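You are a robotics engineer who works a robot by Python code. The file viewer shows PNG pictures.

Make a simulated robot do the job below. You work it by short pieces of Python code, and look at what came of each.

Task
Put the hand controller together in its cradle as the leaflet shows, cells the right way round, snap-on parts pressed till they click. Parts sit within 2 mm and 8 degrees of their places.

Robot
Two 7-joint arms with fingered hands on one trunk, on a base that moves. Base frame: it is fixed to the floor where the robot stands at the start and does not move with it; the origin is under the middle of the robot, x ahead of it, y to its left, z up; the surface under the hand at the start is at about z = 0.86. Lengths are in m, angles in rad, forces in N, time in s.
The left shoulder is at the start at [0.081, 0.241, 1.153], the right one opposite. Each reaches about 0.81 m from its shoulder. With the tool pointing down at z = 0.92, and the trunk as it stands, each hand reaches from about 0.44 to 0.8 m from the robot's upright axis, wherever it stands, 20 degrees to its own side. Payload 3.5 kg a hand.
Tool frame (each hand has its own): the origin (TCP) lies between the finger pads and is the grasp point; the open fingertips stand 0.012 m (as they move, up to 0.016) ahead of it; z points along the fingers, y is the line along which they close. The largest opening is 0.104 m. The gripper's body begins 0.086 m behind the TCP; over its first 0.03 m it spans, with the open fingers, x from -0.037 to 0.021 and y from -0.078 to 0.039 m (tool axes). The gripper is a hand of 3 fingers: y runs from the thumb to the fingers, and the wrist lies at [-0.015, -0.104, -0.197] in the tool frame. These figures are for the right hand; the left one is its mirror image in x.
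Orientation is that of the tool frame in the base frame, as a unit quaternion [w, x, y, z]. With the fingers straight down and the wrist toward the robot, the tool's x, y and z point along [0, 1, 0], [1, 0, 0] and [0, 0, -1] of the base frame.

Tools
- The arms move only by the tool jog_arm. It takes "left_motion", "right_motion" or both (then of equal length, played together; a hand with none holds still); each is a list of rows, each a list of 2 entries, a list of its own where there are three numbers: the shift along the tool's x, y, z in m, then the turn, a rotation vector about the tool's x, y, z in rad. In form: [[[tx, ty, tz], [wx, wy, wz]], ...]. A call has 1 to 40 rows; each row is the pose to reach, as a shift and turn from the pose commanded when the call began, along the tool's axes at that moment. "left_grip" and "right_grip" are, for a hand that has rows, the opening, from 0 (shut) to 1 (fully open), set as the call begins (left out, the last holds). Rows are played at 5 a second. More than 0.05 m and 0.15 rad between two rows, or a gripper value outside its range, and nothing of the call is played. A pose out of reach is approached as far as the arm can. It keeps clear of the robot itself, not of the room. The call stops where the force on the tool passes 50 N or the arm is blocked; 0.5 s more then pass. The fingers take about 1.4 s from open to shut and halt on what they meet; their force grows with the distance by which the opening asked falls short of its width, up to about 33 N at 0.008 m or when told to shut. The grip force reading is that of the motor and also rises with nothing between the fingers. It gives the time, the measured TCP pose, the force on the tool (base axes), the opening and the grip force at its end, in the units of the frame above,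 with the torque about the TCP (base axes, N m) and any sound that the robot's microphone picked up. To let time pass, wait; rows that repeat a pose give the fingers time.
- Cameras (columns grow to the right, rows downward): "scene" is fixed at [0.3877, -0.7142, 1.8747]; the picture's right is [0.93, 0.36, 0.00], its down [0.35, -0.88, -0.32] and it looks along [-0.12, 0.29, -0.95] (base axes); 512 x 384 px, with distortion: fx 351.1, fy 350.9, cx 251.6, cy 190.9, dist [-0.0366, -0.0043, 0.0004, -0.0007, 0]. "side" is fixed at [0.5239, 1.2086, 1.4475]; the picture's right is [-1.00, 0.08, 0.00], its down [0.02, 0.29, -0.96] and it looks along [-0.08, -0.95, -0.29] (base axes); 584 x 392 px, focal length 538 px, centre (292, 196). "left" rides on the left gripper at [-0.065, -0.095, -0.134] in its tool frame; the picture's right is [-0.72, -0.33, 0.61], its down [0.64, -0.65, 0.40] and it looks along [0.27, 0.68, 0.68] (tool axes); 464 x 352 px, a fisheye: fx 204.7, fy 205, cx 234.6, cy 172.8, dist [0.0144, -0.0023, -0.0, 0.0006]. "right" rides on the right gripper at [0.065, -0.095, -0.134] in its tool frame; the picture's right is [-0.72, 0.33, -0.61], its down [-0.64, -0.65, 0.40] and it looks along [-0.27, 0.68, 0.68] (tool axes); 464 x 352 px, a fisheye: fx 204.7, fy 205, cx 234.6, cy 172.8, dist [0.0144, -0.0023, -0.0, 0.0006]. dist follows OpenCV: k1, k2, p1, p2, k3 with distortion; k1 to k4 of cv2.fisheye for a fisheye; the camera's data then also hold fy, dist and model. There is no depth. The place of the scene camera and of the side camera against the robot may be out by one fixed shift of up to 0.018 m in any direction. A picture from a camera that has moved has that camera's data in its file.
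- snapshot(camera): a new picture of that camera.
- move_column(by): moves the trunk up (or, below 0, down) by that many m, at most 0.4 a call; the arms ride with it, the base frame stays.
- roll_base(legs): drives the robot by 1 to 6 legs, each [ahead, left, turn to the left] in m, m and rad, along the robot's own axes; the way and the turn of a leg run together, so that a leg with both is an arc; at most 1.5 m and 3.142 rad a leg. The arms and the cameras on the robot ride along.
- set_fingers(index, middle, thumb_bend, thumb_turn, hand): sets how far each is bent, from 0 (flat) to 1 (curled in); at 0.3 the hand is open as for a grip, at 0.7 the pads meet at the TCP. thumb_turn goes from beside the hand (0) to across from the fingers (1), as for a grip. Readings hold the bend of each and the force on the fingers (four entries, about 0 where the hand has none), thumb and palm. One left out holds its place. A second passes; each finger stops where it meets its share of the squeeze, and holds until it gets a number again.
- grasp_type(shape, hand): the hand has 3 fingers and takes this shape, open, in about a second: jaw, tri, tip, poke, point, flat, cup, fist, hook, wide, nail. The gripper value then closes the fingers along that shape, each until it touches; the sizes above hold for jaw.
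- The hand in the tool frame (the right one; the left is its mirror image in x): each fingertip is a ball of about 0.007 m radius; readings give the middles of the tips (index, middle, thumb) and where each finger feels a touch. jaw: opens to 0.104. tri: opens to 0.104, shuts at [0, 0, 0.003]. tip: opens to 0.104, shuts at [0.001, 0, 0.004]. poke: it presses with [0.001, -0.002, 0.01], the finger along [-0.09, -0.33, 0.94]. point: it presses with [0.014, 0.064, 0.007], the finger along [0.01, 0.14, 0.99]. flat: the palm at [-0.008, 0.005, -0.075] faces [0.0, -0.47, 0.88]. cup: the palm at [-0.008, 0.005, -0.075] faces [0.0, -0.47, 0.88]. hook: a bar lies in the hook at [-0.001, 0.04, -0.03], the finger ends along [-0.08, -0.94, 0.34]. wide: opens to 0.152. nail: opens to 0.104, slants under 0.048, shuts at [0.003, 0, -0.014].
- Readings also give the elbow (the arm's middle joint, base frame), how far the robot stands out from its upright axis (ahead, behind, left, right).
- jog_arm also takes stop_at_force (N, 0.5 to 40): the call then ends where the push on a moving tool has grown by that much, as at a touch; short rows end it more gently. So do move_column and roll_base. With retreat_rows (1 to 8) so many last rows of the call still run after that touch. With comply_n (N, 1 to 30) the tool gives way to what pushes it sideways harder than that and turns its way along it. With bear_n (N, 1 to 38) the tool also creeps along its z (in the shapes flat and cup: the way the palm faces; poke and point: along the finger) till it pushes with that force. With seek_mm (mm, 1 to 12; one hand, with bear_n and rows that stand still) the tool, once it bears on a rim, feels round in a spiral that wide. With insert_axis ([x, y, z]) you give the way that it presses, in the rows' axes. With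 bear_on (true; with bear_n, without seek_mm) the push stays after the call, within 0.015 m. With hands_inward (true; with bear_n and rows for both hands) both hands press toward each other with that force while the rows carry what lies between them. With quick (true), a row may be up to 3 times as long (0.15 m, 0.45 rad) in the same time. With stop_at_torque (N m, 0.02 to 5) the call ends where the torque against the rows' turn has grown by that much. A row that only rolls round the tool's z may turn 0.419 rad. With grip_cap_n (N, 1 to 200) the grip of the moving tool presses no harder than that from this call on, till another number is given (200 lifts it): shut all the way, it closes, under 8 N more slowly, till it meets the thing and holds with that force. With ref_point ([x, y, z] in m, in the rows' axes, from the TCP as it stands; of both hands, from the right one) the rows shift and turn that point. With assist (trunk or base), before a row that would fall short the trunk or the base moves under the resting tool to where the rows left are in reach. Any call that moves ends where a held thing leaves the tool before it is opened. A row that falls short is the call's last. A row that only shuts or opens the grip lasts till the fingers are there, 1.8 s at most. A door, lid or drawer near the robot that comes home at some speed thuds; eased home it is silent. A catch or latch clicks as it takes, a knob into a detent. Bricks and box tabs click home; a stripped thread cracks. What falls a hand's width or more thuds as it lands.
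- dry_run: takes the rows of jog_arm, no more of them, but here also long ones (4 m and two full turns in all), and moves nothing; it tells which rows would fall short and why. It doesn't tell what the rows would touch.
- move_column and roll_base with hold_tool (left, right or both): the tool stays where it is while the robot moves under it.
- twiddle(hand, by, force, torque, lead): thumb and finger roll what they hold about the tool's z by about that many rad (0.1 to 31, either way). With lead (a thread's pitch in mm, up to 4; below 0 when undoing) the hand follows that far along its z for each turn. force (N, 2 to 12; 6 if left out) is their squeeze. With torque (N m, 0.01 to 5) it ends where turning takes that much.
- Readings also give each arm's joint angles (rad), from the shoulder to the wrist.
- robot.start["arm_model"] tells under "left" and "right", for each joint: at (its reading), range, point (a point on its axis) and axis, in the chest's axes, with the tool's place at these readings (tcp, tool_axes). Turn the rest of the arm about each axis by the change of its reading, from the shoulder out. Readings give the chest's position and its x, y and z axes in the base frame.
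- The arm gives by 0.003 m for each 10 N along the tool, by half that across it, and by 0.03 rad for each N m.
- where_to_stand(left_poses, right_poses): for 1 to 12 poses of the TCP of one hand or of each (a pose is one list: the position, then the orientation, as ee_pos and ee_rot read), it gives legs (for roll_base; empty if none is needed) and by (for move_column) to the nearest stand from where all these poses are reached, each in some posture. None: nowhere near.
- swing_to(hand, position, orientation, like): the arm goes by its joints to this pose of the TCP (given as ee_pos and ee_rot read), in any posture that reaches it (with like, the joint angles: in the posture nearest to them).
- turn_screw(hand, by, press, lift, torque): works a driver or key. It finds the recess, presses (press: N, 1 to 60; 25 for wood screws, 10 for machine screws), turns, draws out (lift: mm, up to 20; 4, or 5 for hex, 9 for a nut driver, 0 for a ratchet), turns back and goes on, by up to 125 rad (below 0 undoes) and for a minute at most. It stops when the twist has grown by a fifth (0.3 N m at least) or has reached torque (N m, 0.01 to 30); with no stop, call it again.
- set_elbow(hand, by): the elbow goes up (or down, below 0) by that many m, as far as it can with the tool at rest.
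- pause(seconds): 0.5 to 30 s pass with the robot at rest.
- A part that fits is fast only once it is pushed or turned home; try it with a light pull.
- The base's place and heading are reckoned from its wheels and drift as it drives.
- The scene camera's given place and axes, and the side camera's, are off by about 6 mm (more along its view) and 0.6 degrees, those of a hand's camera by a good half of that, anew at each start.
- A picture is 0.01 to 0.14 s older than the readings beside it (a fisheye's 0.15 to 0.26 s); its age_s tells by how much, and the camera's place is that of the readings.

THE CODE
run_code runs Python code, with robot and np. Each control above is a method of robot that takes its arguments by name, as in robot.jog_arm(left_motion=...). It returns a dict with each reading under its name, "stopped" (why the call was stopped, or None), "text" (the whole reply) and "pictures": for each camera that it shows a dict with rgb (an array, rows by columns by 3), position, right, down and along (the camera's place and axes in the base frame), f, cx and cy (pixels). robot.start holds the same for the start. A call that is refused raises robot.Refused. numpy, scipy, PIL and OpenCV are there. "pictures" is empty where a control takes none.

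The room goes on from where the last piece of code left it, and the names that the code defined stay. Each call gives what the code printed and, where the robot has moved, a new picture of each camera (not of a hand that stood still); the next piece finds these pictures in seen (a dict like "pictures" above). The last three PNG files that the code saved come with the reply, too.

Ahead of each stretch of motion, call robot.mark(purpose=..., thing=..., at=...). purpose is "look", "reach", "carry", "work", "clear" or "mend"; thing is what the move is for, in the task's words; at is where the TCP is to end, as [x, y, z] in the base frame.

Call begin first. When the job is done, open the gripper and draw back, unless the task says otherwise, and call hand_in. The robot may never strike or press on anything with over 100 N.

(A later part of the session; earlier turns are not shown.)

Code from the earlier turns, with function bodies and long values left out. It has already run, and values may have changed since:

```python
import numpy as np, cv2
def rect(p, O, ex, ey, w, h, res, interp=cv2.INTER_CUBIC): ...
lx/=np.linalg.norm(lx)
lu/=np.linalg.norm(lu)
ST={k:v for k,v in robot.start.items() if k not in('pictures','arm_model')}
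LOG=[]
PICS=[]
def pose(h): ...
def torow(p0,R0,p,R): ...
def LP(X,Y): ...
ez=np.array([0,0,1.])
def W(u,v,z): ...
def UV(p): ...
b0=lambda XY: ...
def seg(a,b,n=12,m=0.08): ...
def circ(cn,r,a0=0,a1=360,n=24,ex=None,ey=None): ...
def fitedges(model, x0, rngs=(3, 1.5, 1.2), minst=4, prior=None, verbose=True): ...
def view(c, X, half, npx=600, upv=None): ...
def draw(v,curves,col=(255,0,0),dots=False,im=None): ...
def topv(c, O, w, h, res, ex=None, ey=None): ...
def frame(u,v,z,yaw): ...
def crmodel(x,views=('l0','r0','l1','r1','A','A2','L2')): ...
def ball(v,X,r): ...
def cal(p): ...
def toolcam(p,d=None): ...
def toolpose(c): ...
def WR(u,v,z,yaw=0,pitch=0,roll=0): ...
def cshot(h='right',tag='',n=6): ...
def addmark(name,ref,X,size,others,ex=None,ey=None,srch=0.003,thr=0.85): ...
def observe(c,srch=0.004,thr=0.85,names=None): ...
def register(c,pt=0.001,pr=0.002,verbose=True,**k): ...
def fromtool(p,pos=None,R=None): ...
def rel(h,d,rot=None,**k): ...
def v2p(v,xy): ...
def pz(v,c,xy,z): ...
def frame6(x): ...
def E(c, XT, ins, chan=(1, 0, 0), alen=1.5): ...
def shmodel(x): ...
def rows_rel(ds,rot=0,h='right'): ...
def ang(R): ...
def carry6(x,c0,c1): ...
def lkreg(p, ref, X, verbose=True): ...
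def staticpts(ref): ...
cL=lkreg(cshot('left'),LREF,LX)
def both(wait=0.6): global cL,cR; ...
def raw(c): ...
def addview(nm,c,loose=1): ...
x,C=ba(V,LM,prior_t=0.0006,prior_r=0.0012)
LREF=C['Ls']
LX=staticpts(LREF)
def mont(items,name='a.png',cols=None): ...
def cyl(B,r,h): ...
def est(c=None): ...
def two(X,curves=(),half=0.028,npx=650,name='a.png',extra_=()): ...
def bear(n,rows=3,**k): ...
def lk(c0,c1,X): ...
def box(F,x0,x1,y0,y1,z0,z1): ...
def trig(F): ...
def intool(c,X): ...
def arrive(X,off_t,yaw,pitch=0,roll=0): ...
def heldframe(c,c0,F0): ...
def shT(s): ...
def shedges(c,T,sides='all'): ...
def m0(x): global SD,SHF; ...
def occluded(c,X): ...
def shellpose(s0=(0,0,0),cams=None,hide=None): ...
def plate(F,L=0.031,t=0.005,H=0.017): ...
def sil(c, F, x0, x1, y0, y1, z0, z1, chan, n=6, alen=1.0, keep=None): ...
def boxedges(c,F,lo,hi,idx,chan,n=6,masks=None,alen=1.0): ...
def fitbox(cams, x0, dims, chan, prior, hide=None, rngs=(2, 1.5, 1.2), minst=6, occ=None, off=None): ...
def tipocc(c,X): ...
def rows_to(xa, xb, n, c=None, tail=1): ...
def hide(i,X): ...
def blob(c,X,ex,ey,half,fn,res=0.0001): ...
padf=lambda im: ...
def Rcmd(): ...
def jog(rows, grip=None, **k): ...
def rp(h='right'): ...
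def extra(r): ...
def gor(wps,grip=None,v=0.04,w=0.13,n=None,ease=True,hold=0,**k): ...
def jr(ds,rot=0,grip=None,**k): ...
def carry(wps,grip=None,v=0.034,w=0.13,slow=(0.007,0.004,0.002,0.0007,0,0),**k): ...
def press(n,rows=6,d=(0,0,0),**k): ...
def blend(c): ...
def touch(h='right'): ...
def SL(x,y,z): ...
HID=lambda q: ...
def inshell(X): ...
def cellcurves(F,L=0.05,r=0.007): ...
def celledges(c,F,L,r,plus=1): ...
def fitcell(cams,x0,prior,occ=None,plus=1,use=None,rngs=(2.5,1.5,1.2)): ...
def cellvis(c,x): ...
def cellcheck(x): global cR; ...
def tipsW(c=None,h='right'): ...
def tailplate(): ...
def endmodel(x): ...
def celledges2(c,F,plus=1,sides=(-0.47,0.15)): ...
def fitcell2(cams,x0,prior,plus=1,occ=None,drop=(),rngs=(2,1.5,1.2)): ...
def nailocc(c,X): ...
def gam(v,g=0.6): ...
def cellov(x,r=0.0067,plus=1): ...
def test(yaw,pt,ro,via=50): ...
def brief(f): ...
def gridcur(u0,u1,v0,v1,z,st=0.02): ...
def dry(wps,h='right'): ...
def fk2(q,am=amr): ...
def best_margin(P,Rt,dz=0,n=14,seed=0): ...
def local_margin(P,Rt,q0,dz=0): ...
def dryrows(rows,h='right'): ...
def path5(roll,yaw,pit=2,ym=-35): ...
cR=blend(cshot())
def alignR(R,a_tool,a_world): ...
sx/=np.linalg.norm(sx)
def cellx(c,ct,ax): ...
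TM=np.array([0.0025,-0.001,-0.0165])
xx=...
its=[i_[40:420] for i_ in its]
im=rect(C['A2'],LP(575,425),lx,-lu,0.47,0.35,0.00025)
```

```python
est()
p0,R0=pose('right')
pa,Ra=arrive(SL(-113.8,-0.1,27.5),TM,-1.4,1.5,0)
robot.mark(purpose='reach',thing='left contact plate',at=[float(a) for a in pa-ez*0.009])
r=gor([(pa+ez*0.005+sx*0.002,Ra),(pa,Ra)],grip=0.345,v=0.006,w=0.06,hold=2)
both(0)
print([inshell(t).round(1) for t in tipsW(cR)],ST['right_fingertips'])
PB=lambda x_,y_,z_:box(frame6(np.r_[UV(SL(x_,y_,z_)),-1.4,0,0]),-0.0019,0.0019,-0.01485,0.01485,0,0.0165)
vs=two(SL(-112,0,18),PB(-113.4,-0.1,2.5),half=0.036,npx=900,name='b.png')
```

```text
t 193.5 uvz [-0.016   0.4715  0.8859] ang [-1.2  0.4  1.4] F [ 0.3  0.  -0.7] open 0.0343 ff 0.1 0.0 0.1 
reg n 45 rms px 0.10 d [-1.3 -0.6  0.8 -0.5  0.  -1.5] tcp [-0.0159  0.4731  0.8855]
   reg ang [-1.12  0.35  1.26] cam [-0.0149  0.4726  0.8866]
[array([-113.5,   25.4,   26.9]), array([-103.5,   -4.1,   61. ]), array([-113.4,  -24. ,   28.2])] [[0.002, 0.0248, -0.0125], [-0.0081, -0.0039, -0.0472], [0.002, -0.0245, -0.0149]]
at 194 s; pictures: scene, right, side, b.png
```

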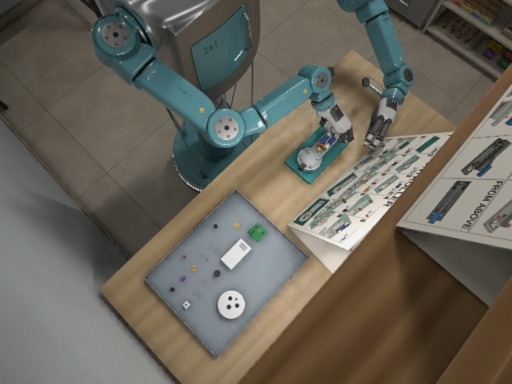

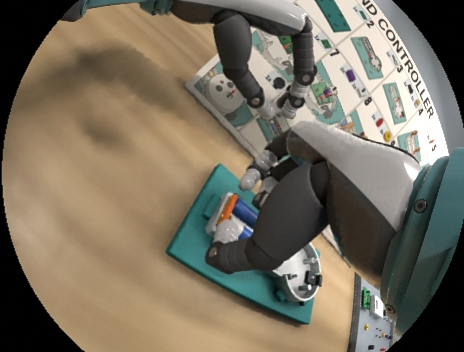

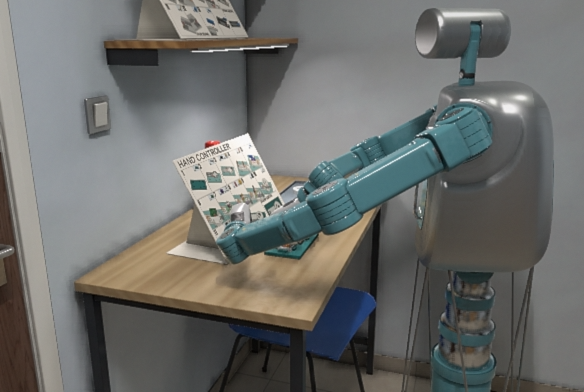

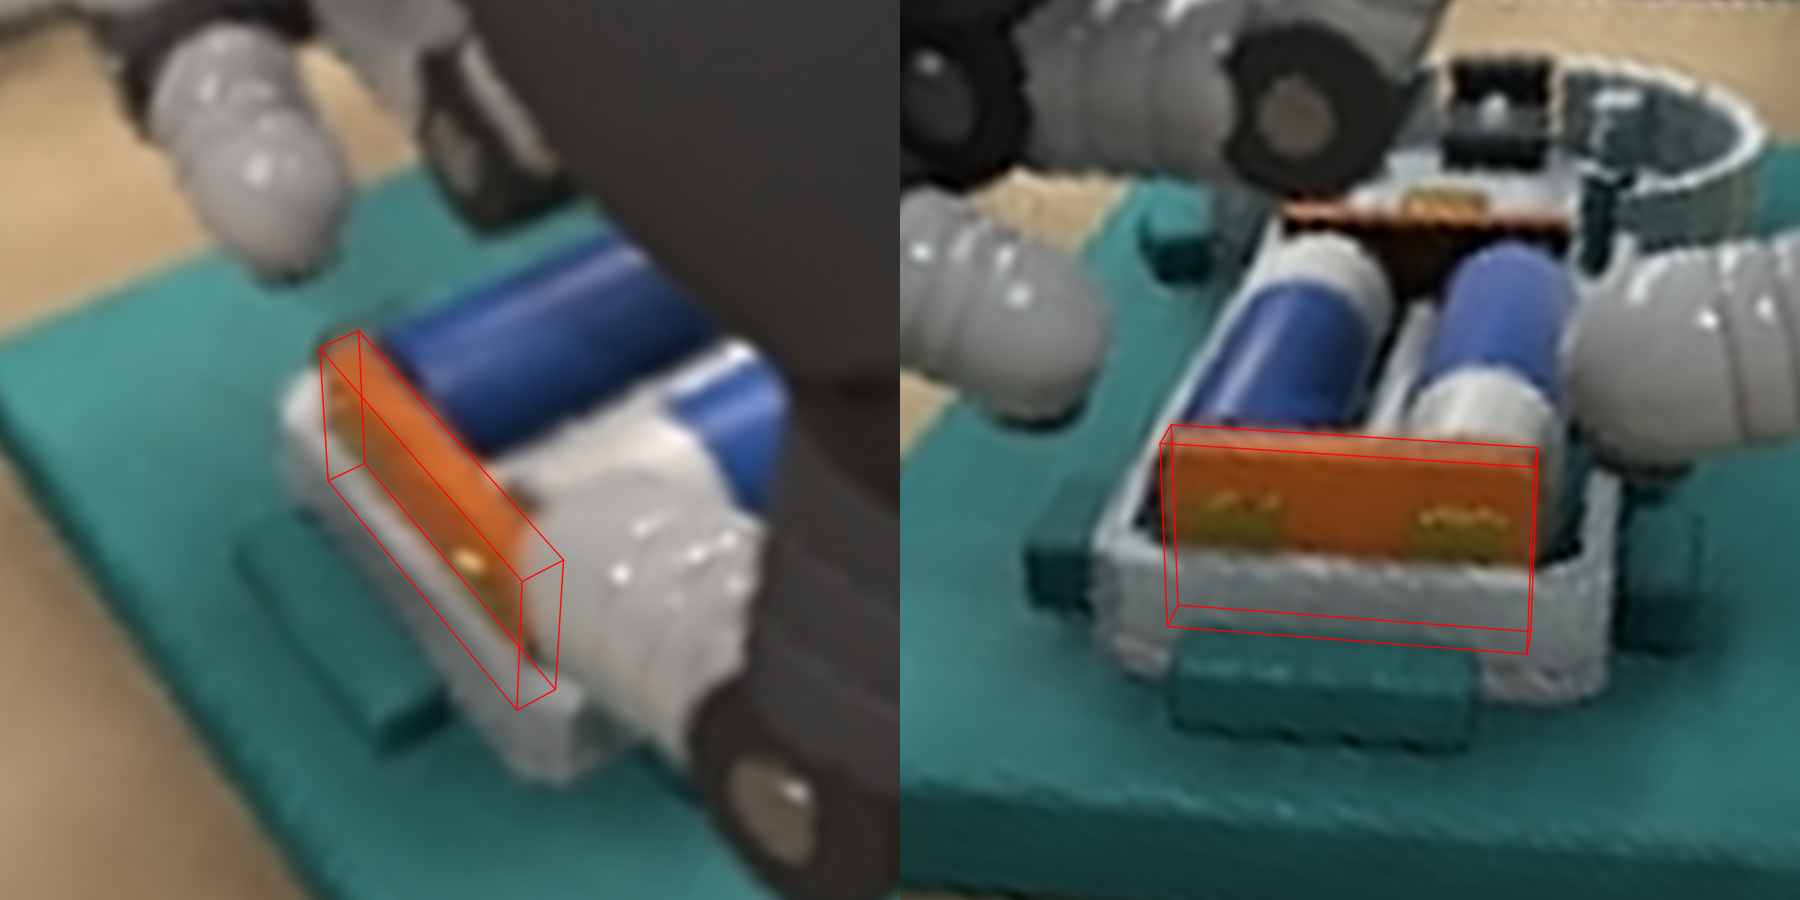

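```python
est()
p0,R0=pose('right')
tm=tipsW(cR)[[0,2]].mean(0);off=R0.T@(tm-p0)
pa,Ra=arrive(SL(-113.7,0.0,18.3),off,-1.4,2.7,0)
r=jog([torow(p0,R0,pa+ez*d,Ra) for d in (0.006,0.003,0.001,0,0)],stop_at_force=2)
r=jr([(0,0,0)],grip=0,grip_cap_n=5)
touch()
both(0)
print([inshell(t).round(1) for t in tipsW(cR)])
vs=two(SL(-112,0,18),PB(-113.4,-0.1,2.5),half=0.036,npx=900,name='b.png')
```

```text
t 194.8 uvz [-0.0156  0.4725  0.8759] ang [-1.4  0.   2.6] F [0.  1.  0.8] open 0.0345 ff 0.0 0.0 1.1 
t 195.8 uvz [-0.0154  0.4728  0.8755] ang [-1.4  0.   2.6] F [-0.1 -0.1  0.2] open 0.0274 ff 3.4 0.0 3.4 
   touch [[0.0002, 0.0137, -0.0128], None, [0.002, -0.0178, -0.0129]] tips [0.0021, 0.0193, -0.014] [0.0026, -0.0214, -0.0159] 
reg n 46 rms px 0.10 d [-0.8 -0.  -0.2 -0.4 -0.1  0.2] tcp [-0.0161  0.4734  0.8756]
   reg ang [-1.52 -0.15  2.58] cam [-0.0155  0.4738  0.8759]
[array([-113.5,   19.7,   18.8]), array([-102.8,   -4.8,   53.8]), array([-114.2,  -21. ,   18.9])]
at 196 s; pictures: scene, right, side, b.png
```

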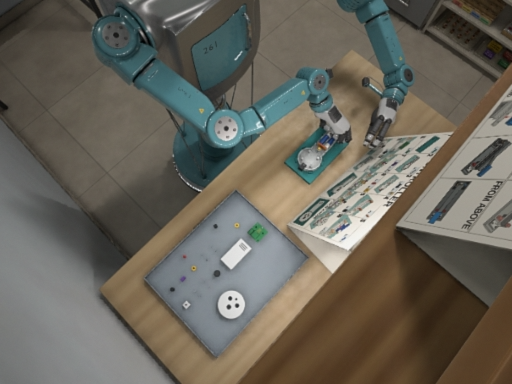

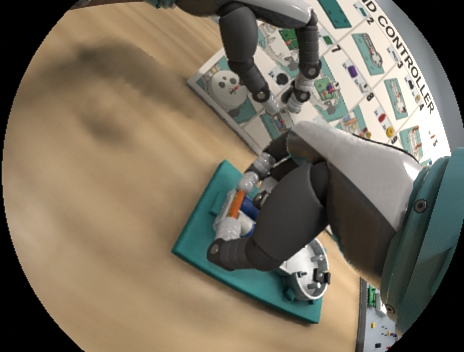

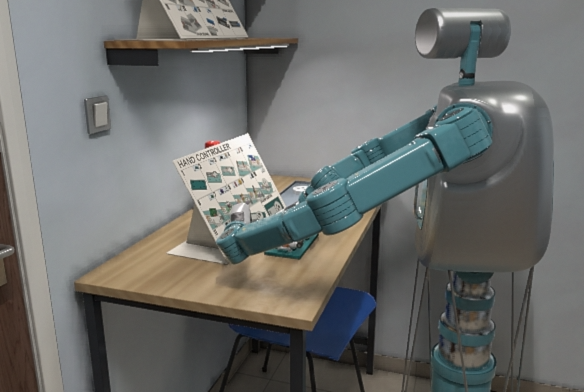

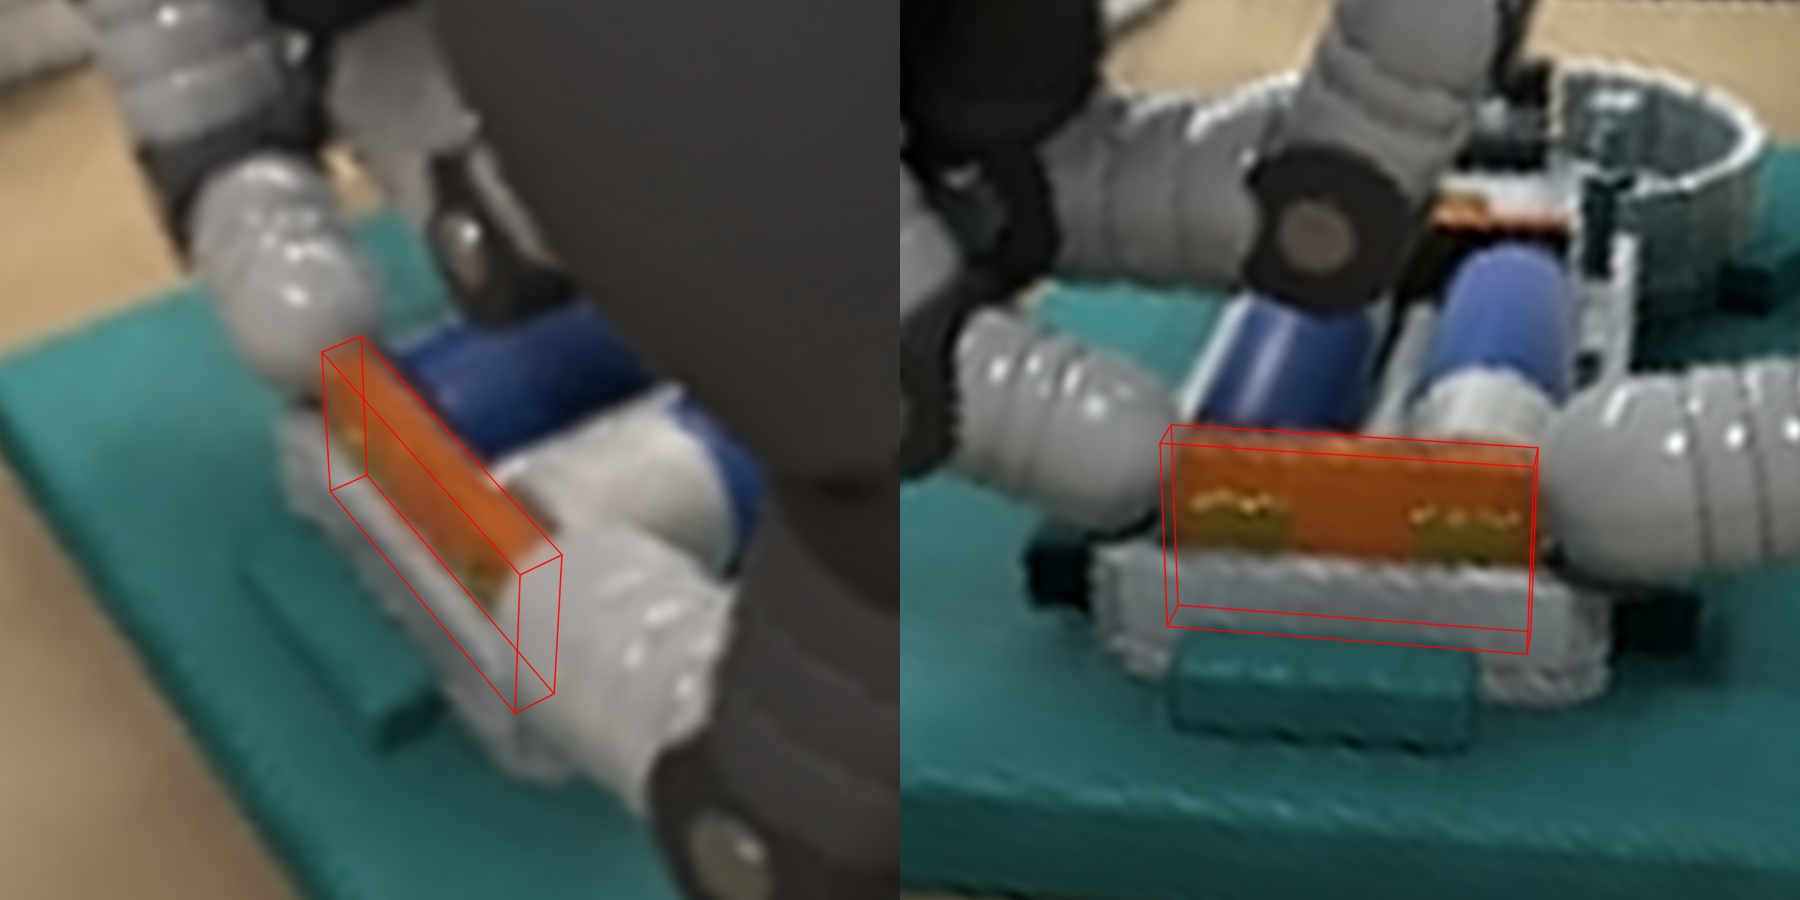

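```python
robot.mark(purpose='work',thing='left contact plate',at=[float(a) for a in pose('right')[0]+ez*0.003])
r=jr([(0,0,d) for d in (0.001,0.002,0.003,0.0035,0.0035)],stop_at_force=2)
touch()
both(0.1)
print([inshell(t).round(1) for t in tipsW(cR)])
vs=two(SL(-112,0,18),PB(-113.4,-0.1,2.5),half=0.036,npx=900,name='b.png')
```

```text
t 196.9 uvz [-0.0164  0.4726  0.8789] ang [-1.4 -0.1  2.6] F [ 1.  -0.4  0.2] open 0.0254 ff 4.7 0.0 4.6 
   touch [[0.002, 0.0159, -0.0137], None, [0.0004, -0.015, -0.0137]] tips [0.0032, 0.0199, -0.0127] [0.0025, -0.021, -0.015] 
reg n 44 rms px 0.12 d [-0.6 -0.5  1.4 -1.1 -1.   0.9] tcp [-0.0156  0.473   0.8787]
   reg ang [-1.51 -0.16  2.62] cam [-0.0153  0.4721  0.8799]
[array([-114.2,   20. ,   20.7]), array([-102. ,   -5.8,   64. ]), array([-113.6,  -20.9,   21.1])]
at 197 s; pictures: scene, right, side, b.png
```

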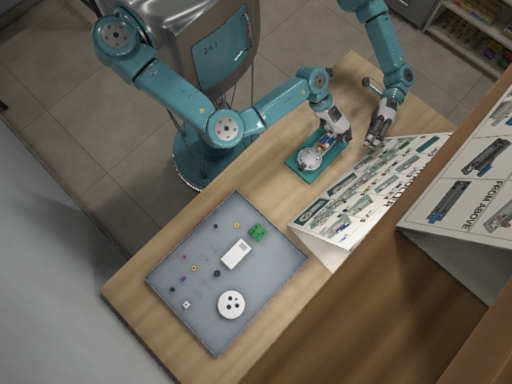

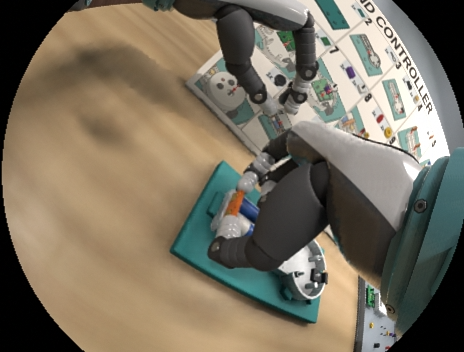

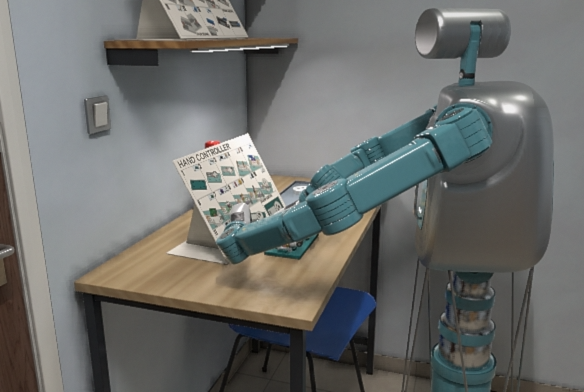

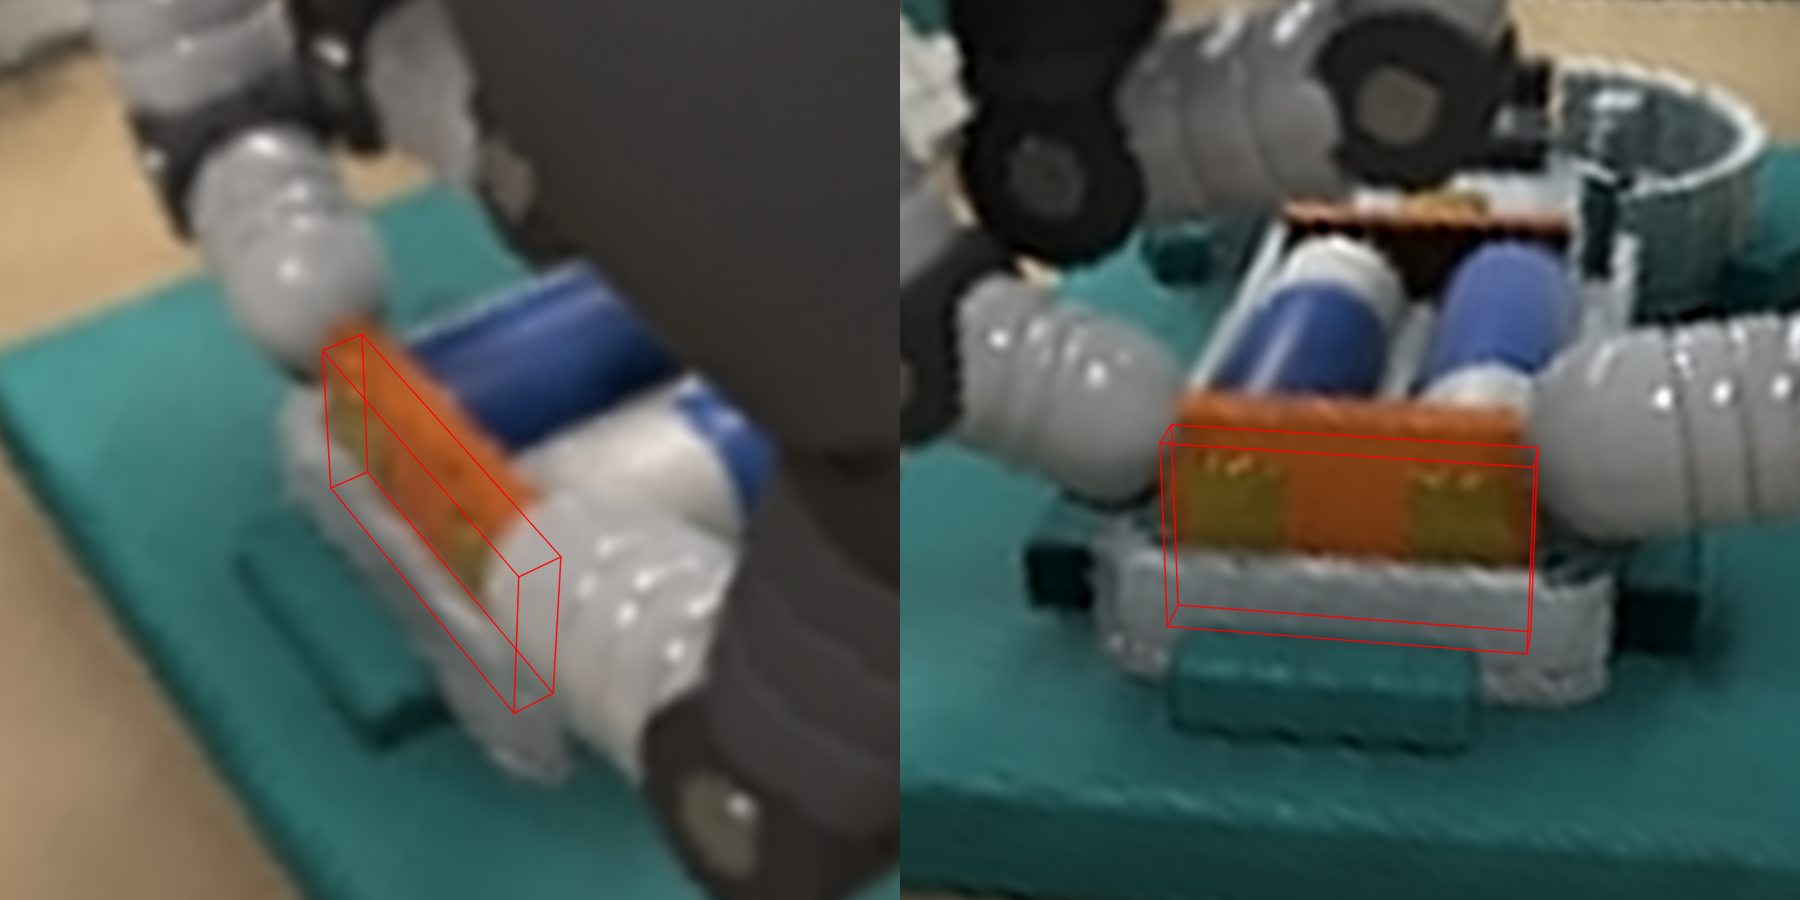

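```python
robot.mark(purpose='work',thing='left contact plate',at=[float(a) for a in pose('right')[0]-ez*0.002])
r=jr([(0,0.0002,0.0018),(0,0.0004,0.0034),(0,0.0004,0.0034),(0,0.0004,0.0015),(0,0.0004,-0.0003),(0,0.0004,-0.0013),(0,0.0004,-0.0018),(0,0.0004,-0.0018)],stop_at_force=2)
touch()
both(0.1)
print([inshell(t).round(1) for t in tipsW(cR)])
hidelow=lambda i,X:np.array([inshell(a)[2]<12 for a in X])
xx,Mp=fitbox([cR,cL],np.r_[UV(SL(-113.0,0,4)),-1,0,0],[0.0038,0.0297,0.0165],(1,0,-1),[0.003,0.003,0.003,2,3,3,1e-5,1e-5,1e-5],minst=4,occ=[1,1],hide=hidelow)
print(inshell(W(*xx[:3])).round(1),xx[3:6].round(1))
vs=two(SL(-112,0,18),PB(-113.4,-0.1,2.5),half=0.036,npx=900,name='b.png')
```

```text
t 199.2 uvz [-0.0159  0.4732  0.879 ] ang [-1.4  0.   2.6] F [ 0.1 -0.2 -0.3] open 0.0254 ff 4.7 0.0 4.7 
   touch [[0.0024, 0.0154, -0.0136], None, [0.0006, -0.0151, -0.0121]] tips [0.0032, 0.0199, -0.0127] [0.0025, -0.021, -0.015] 
reg n 46 rms px 0.13 d [ 0.   0.6  1.4 -1.1  0.3  1.2] tcp [-0.0152  0.4732  0.8777]
   reg ang [-1.51 -0.15  2.54] cam [-0.0161  0.4727  0.8789]
[array([-113.7,   20.2,   19.6]), array([-101.6,   -5.6,   63. ]), array([-113.2,  -20.8,   20.1])]
fit [-0.0173  0.4711  0.878  -0.4583  0.1214 -0.3025  0.0038  0.0297  0.0165] n 18 rms px 0.06
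[-112.7   -1.1    4.3] [-0.5  0.1 -0.3]
at 199 s; pictures: scene, side, b.png
```

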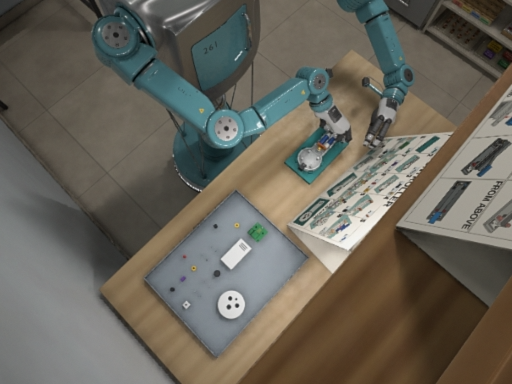

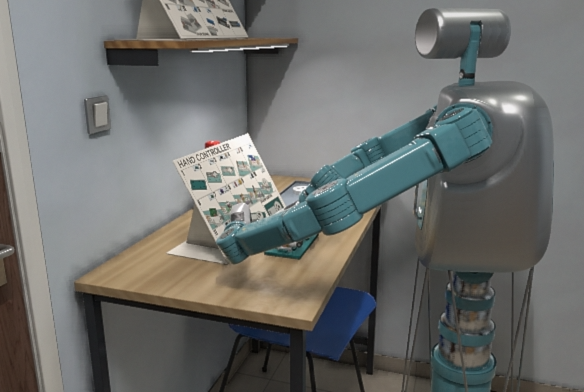

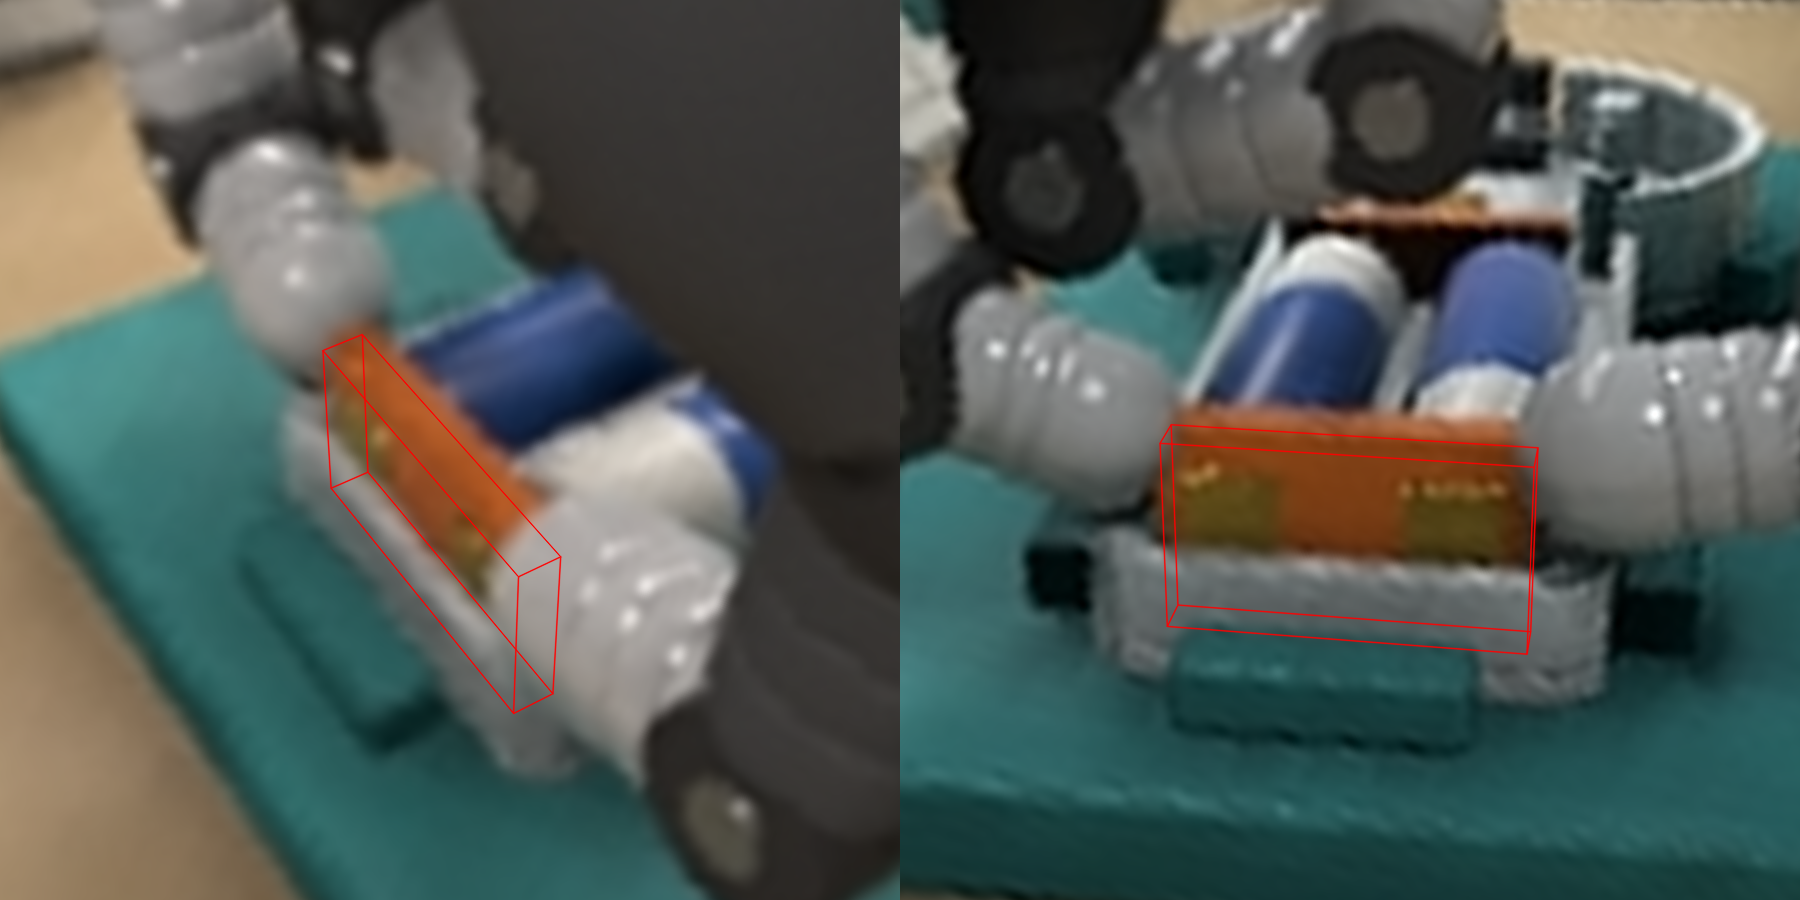

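```python
robot.mark(purpose='reach',thing='left contact plate',at=[float(a) for a in pose('right')[0]+ez*0.011])
r=jr([(0,0,-0.0002),(0,0,0),(-0.0002,0.0002,0.003),(-0.0006,0.0004,0.008),(-0.0008,0.0005,0.0115)],grip=0.33)
r=jr([(0,0,0),(0,0,0)],grip=0.04)
both(0.1)
print([inshell(t).round(1) for t in tipsW(cR)])
vs=two(SL(-112,0,18),PB(-113.4,-0.1,2.5),half=0.036,npx=900,name='b.png')
```

```text
t 201.2 uvz [-0.0159  0.4739  0.8902] ang [-1.4 -0.1  2.6] F [ 0.5  0.6 -0.2] open 0.0345 ff 0.0 0.0 0.0 
t 203.3 uvz [-0.0159  0.474   0.8902] ang [-1.4  0.   2.6] F [-0.  -0.2 -0.3] open 0.0042 ff 0.0 0.0 0.1 
reg n 45 rms px 0.11 d [-0.9 -0.5  1.  -0.7 -0.2 -0.3] tcp [-0.017   0.4739  0.8885]
   reg ang [-1.47 -0.16  2.54] cam [-0.0164  0.4733  0.8896]
[array([-116.2,    8.2,   32.2]), array([-103.6,   -4.3,   65.9]), array([-115.,   -8.,   32.])]
at 203 s; pictures: scene, right, side, b.png
```

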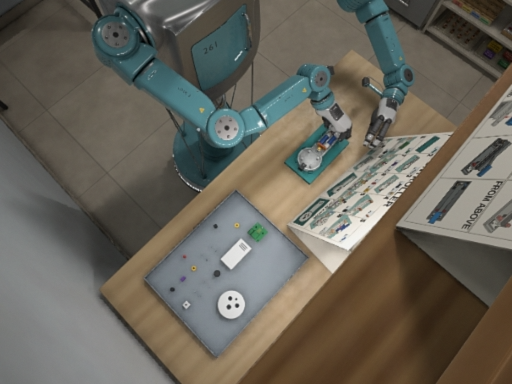

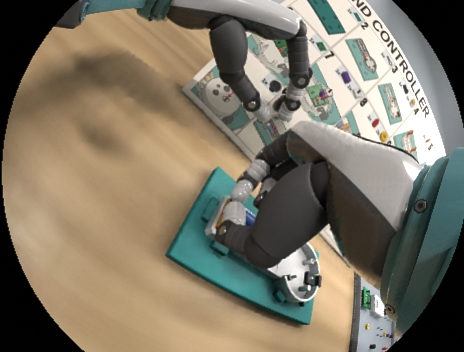

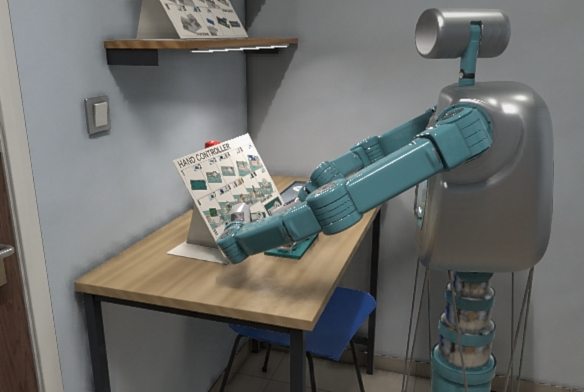

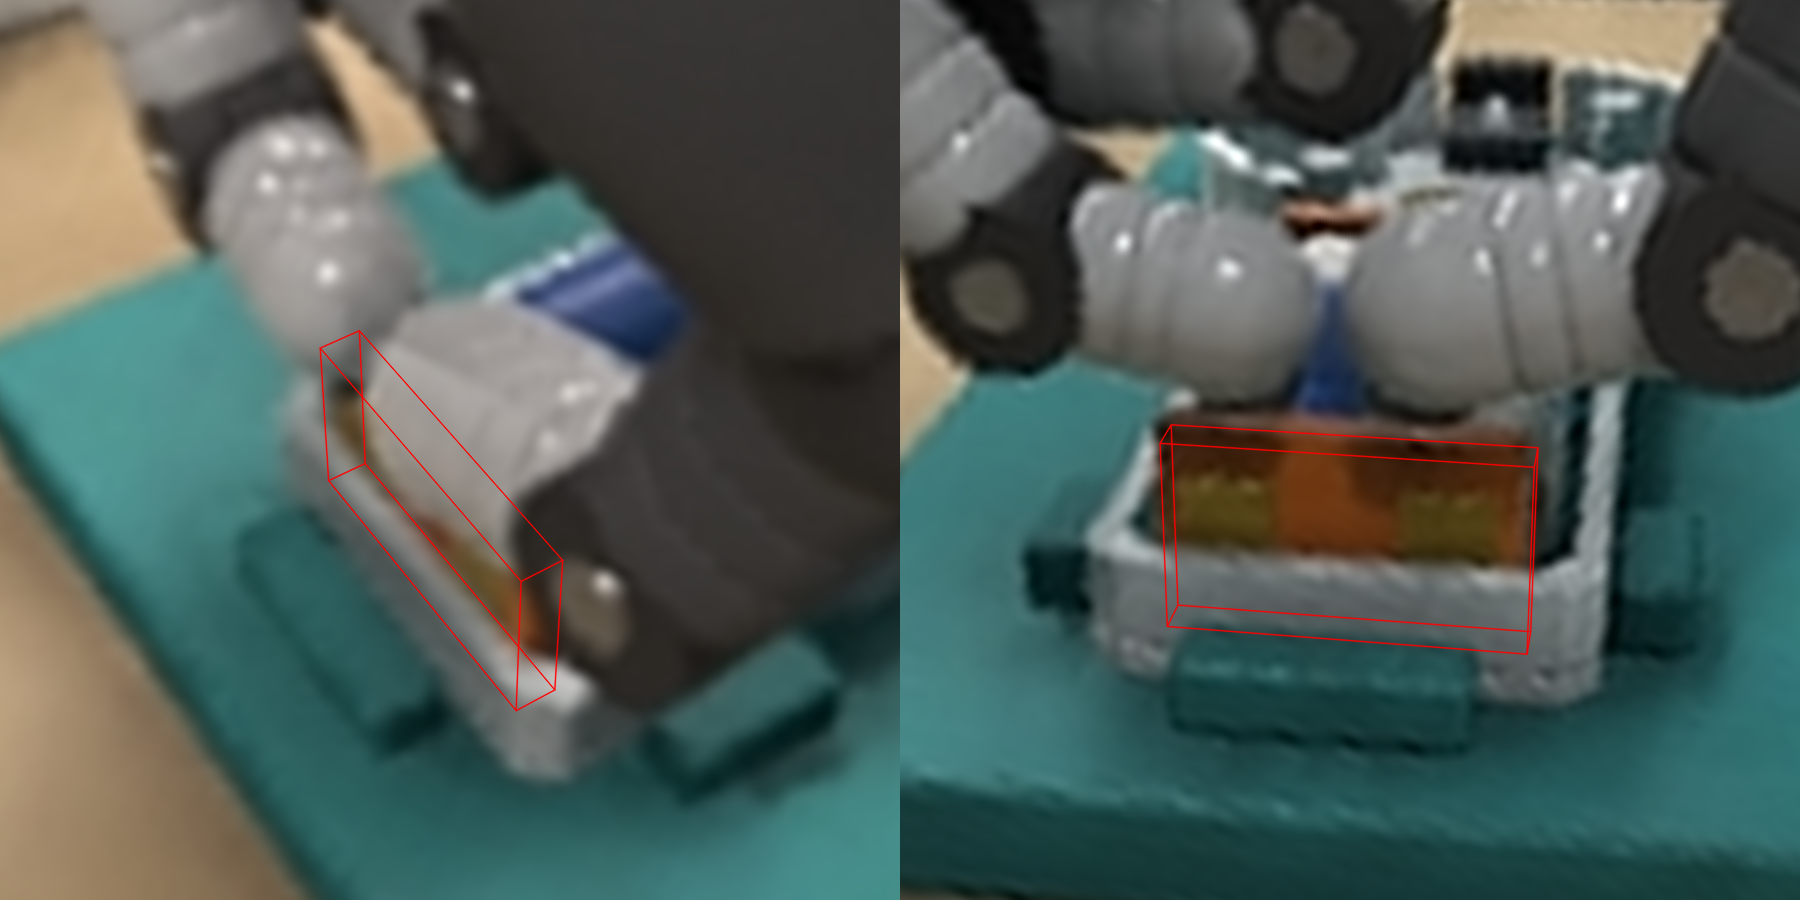

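```python
est()
robot.mark(purpose='work',thing='left contact plate',at=[float(a) for a in pose('right')[0]-ez*0.006])
r=jr([(0.0012,0,-0.0012),(0.0017,0,-0.0028)])
r=press(7,rows=8)
touch()
both(0.1)
print([inshell(t).round(1) for t in tipsW(cR)])
vs=two(SL(-112,0,18),PB(-113.4,-0.1,2.5),half=0.036,npx=900,name='b.png')
```

```text
t 204.2 uvz [-0.0145  0.4734  0.8865] ang [-1.4  0.   2.6] F [ 0.8 -0.4  0. ] open 0.0042 ff 0.1 0.0 0.0 
t 206.4 uvz [-0.0163  0.4731  0.8843] ang [-1.4 -0.4  2.9] F [-0.6 -0.9  8.1] open 0.0054 ff 2.2 0.0 5.4 
   | heard: snap
   touch [[0.0021, 0.0091, -0.0073], None, [0.0024, -0.0098, -0.0079]] tips [0.0027, 0.0086, -0.0137] [0.0029, -0.0102, -0.0152] 
reg n 45 rms px 0.13 d [-0.3 -0.1  0.7 -1.7  0.4 -0.5] tcp [-0.0168  0.4737  0.8837]
   reg ang [-1.46 -0.33  2.74] cam [-0.0169  0.4735  0.8843]
[array([-114.8,    9.3,   26.2]), array([-103.1,   -5.2,   58.5]), array([-115.1,   -9.5,   26.8])]
at 206 s; pictures: scene, right, side, b.png
```

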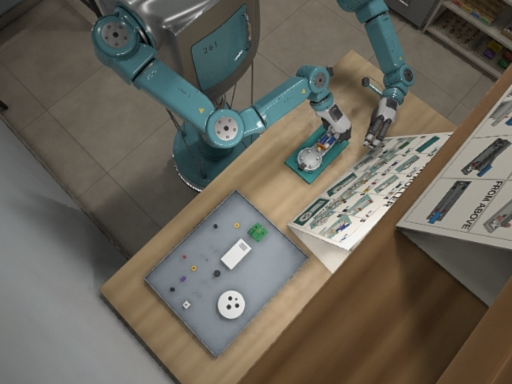

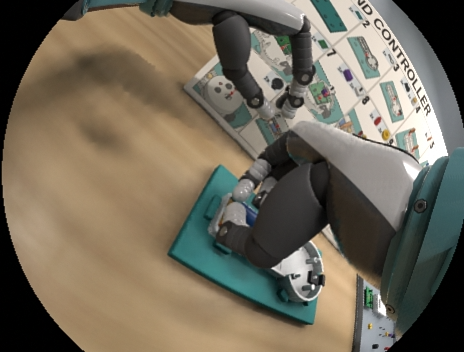

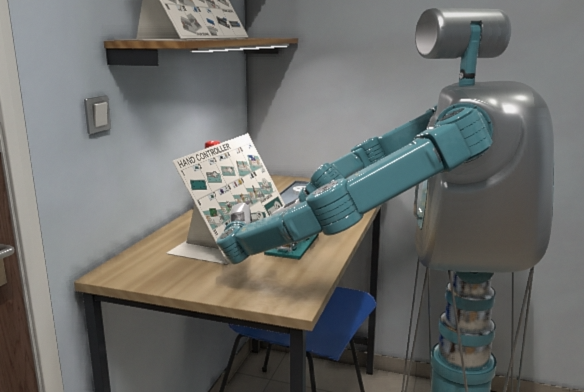

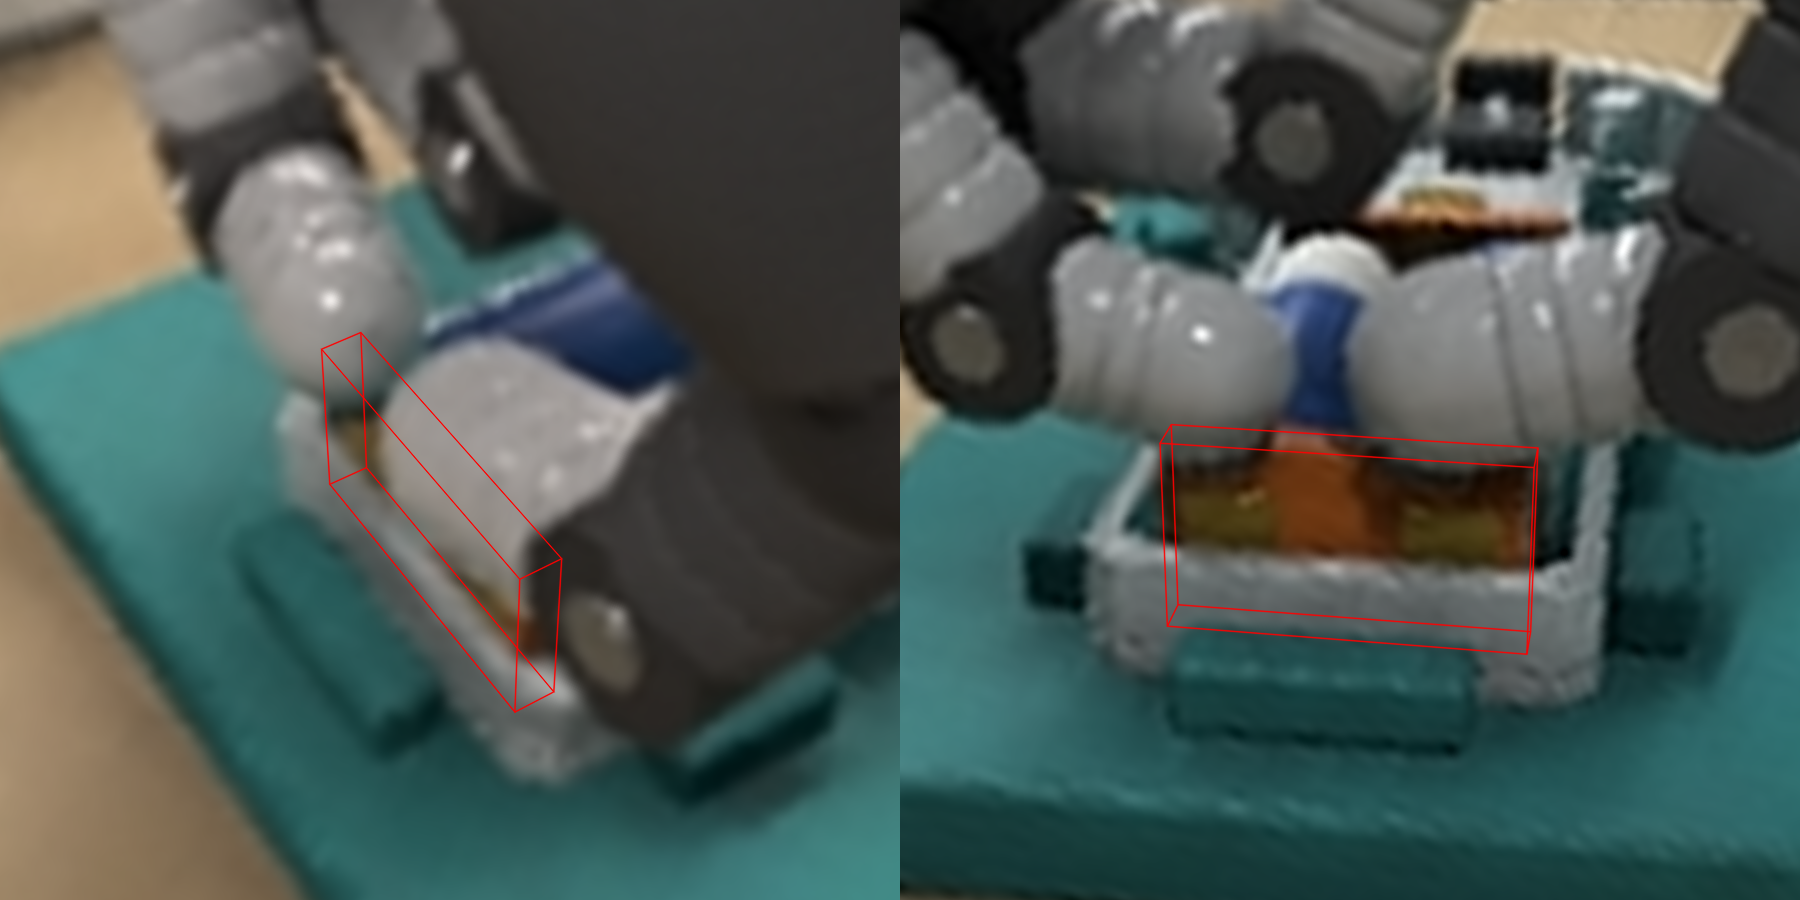

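```python
robot.mark(purpose='work',thing='left contact plate',at=[float(a) for a in pose('right')[0]-ez*0.008])
r=jr([(0,0,0.0015),(0,0,0.0035),(0,0,0.0055)])
r=jr([(0,0,0),(0,0,0)],grip=0.345)
both(0)
print([inshell(t).round(1) for t in tipsW(cR)])
vs=two(SL(-112,0,18),PB(-113.4,-0.1,2.5),half=0.036,npx=900,name='b.png')
```

```text
t 207.6 uvz [-0.0153  0.4727  0.8871] ang [-1.6 -0.1  2.6] F [0.2 1.6 1.5] open 0.0054 ff 0.0 0.1 1.3 
t 208.8 uvz [-0.015   0.4736  0.8873] ang [-1.6  0.   2.6] F [-0.   0.5  0.4] open 0.0384 ff 0.0 0.0 0.1 
reg n 44 rms px 0.12 d [ 0.4 -0.5  0.8 -0.9 -0.3 -0.1] tcp [-0.0153  0.4738  0.8851]
   reg ang [-1.48 -0.14  2.6 ] cam [-0.0155  0.473   0.8852]
[array([-111.6,   26. ,   28.9]), array([-101.8,   -4.9,   60. ]), array([-111.2,  -25.8,   27. ])]
at 209 s; pictures: scene, right, side, b.png
```

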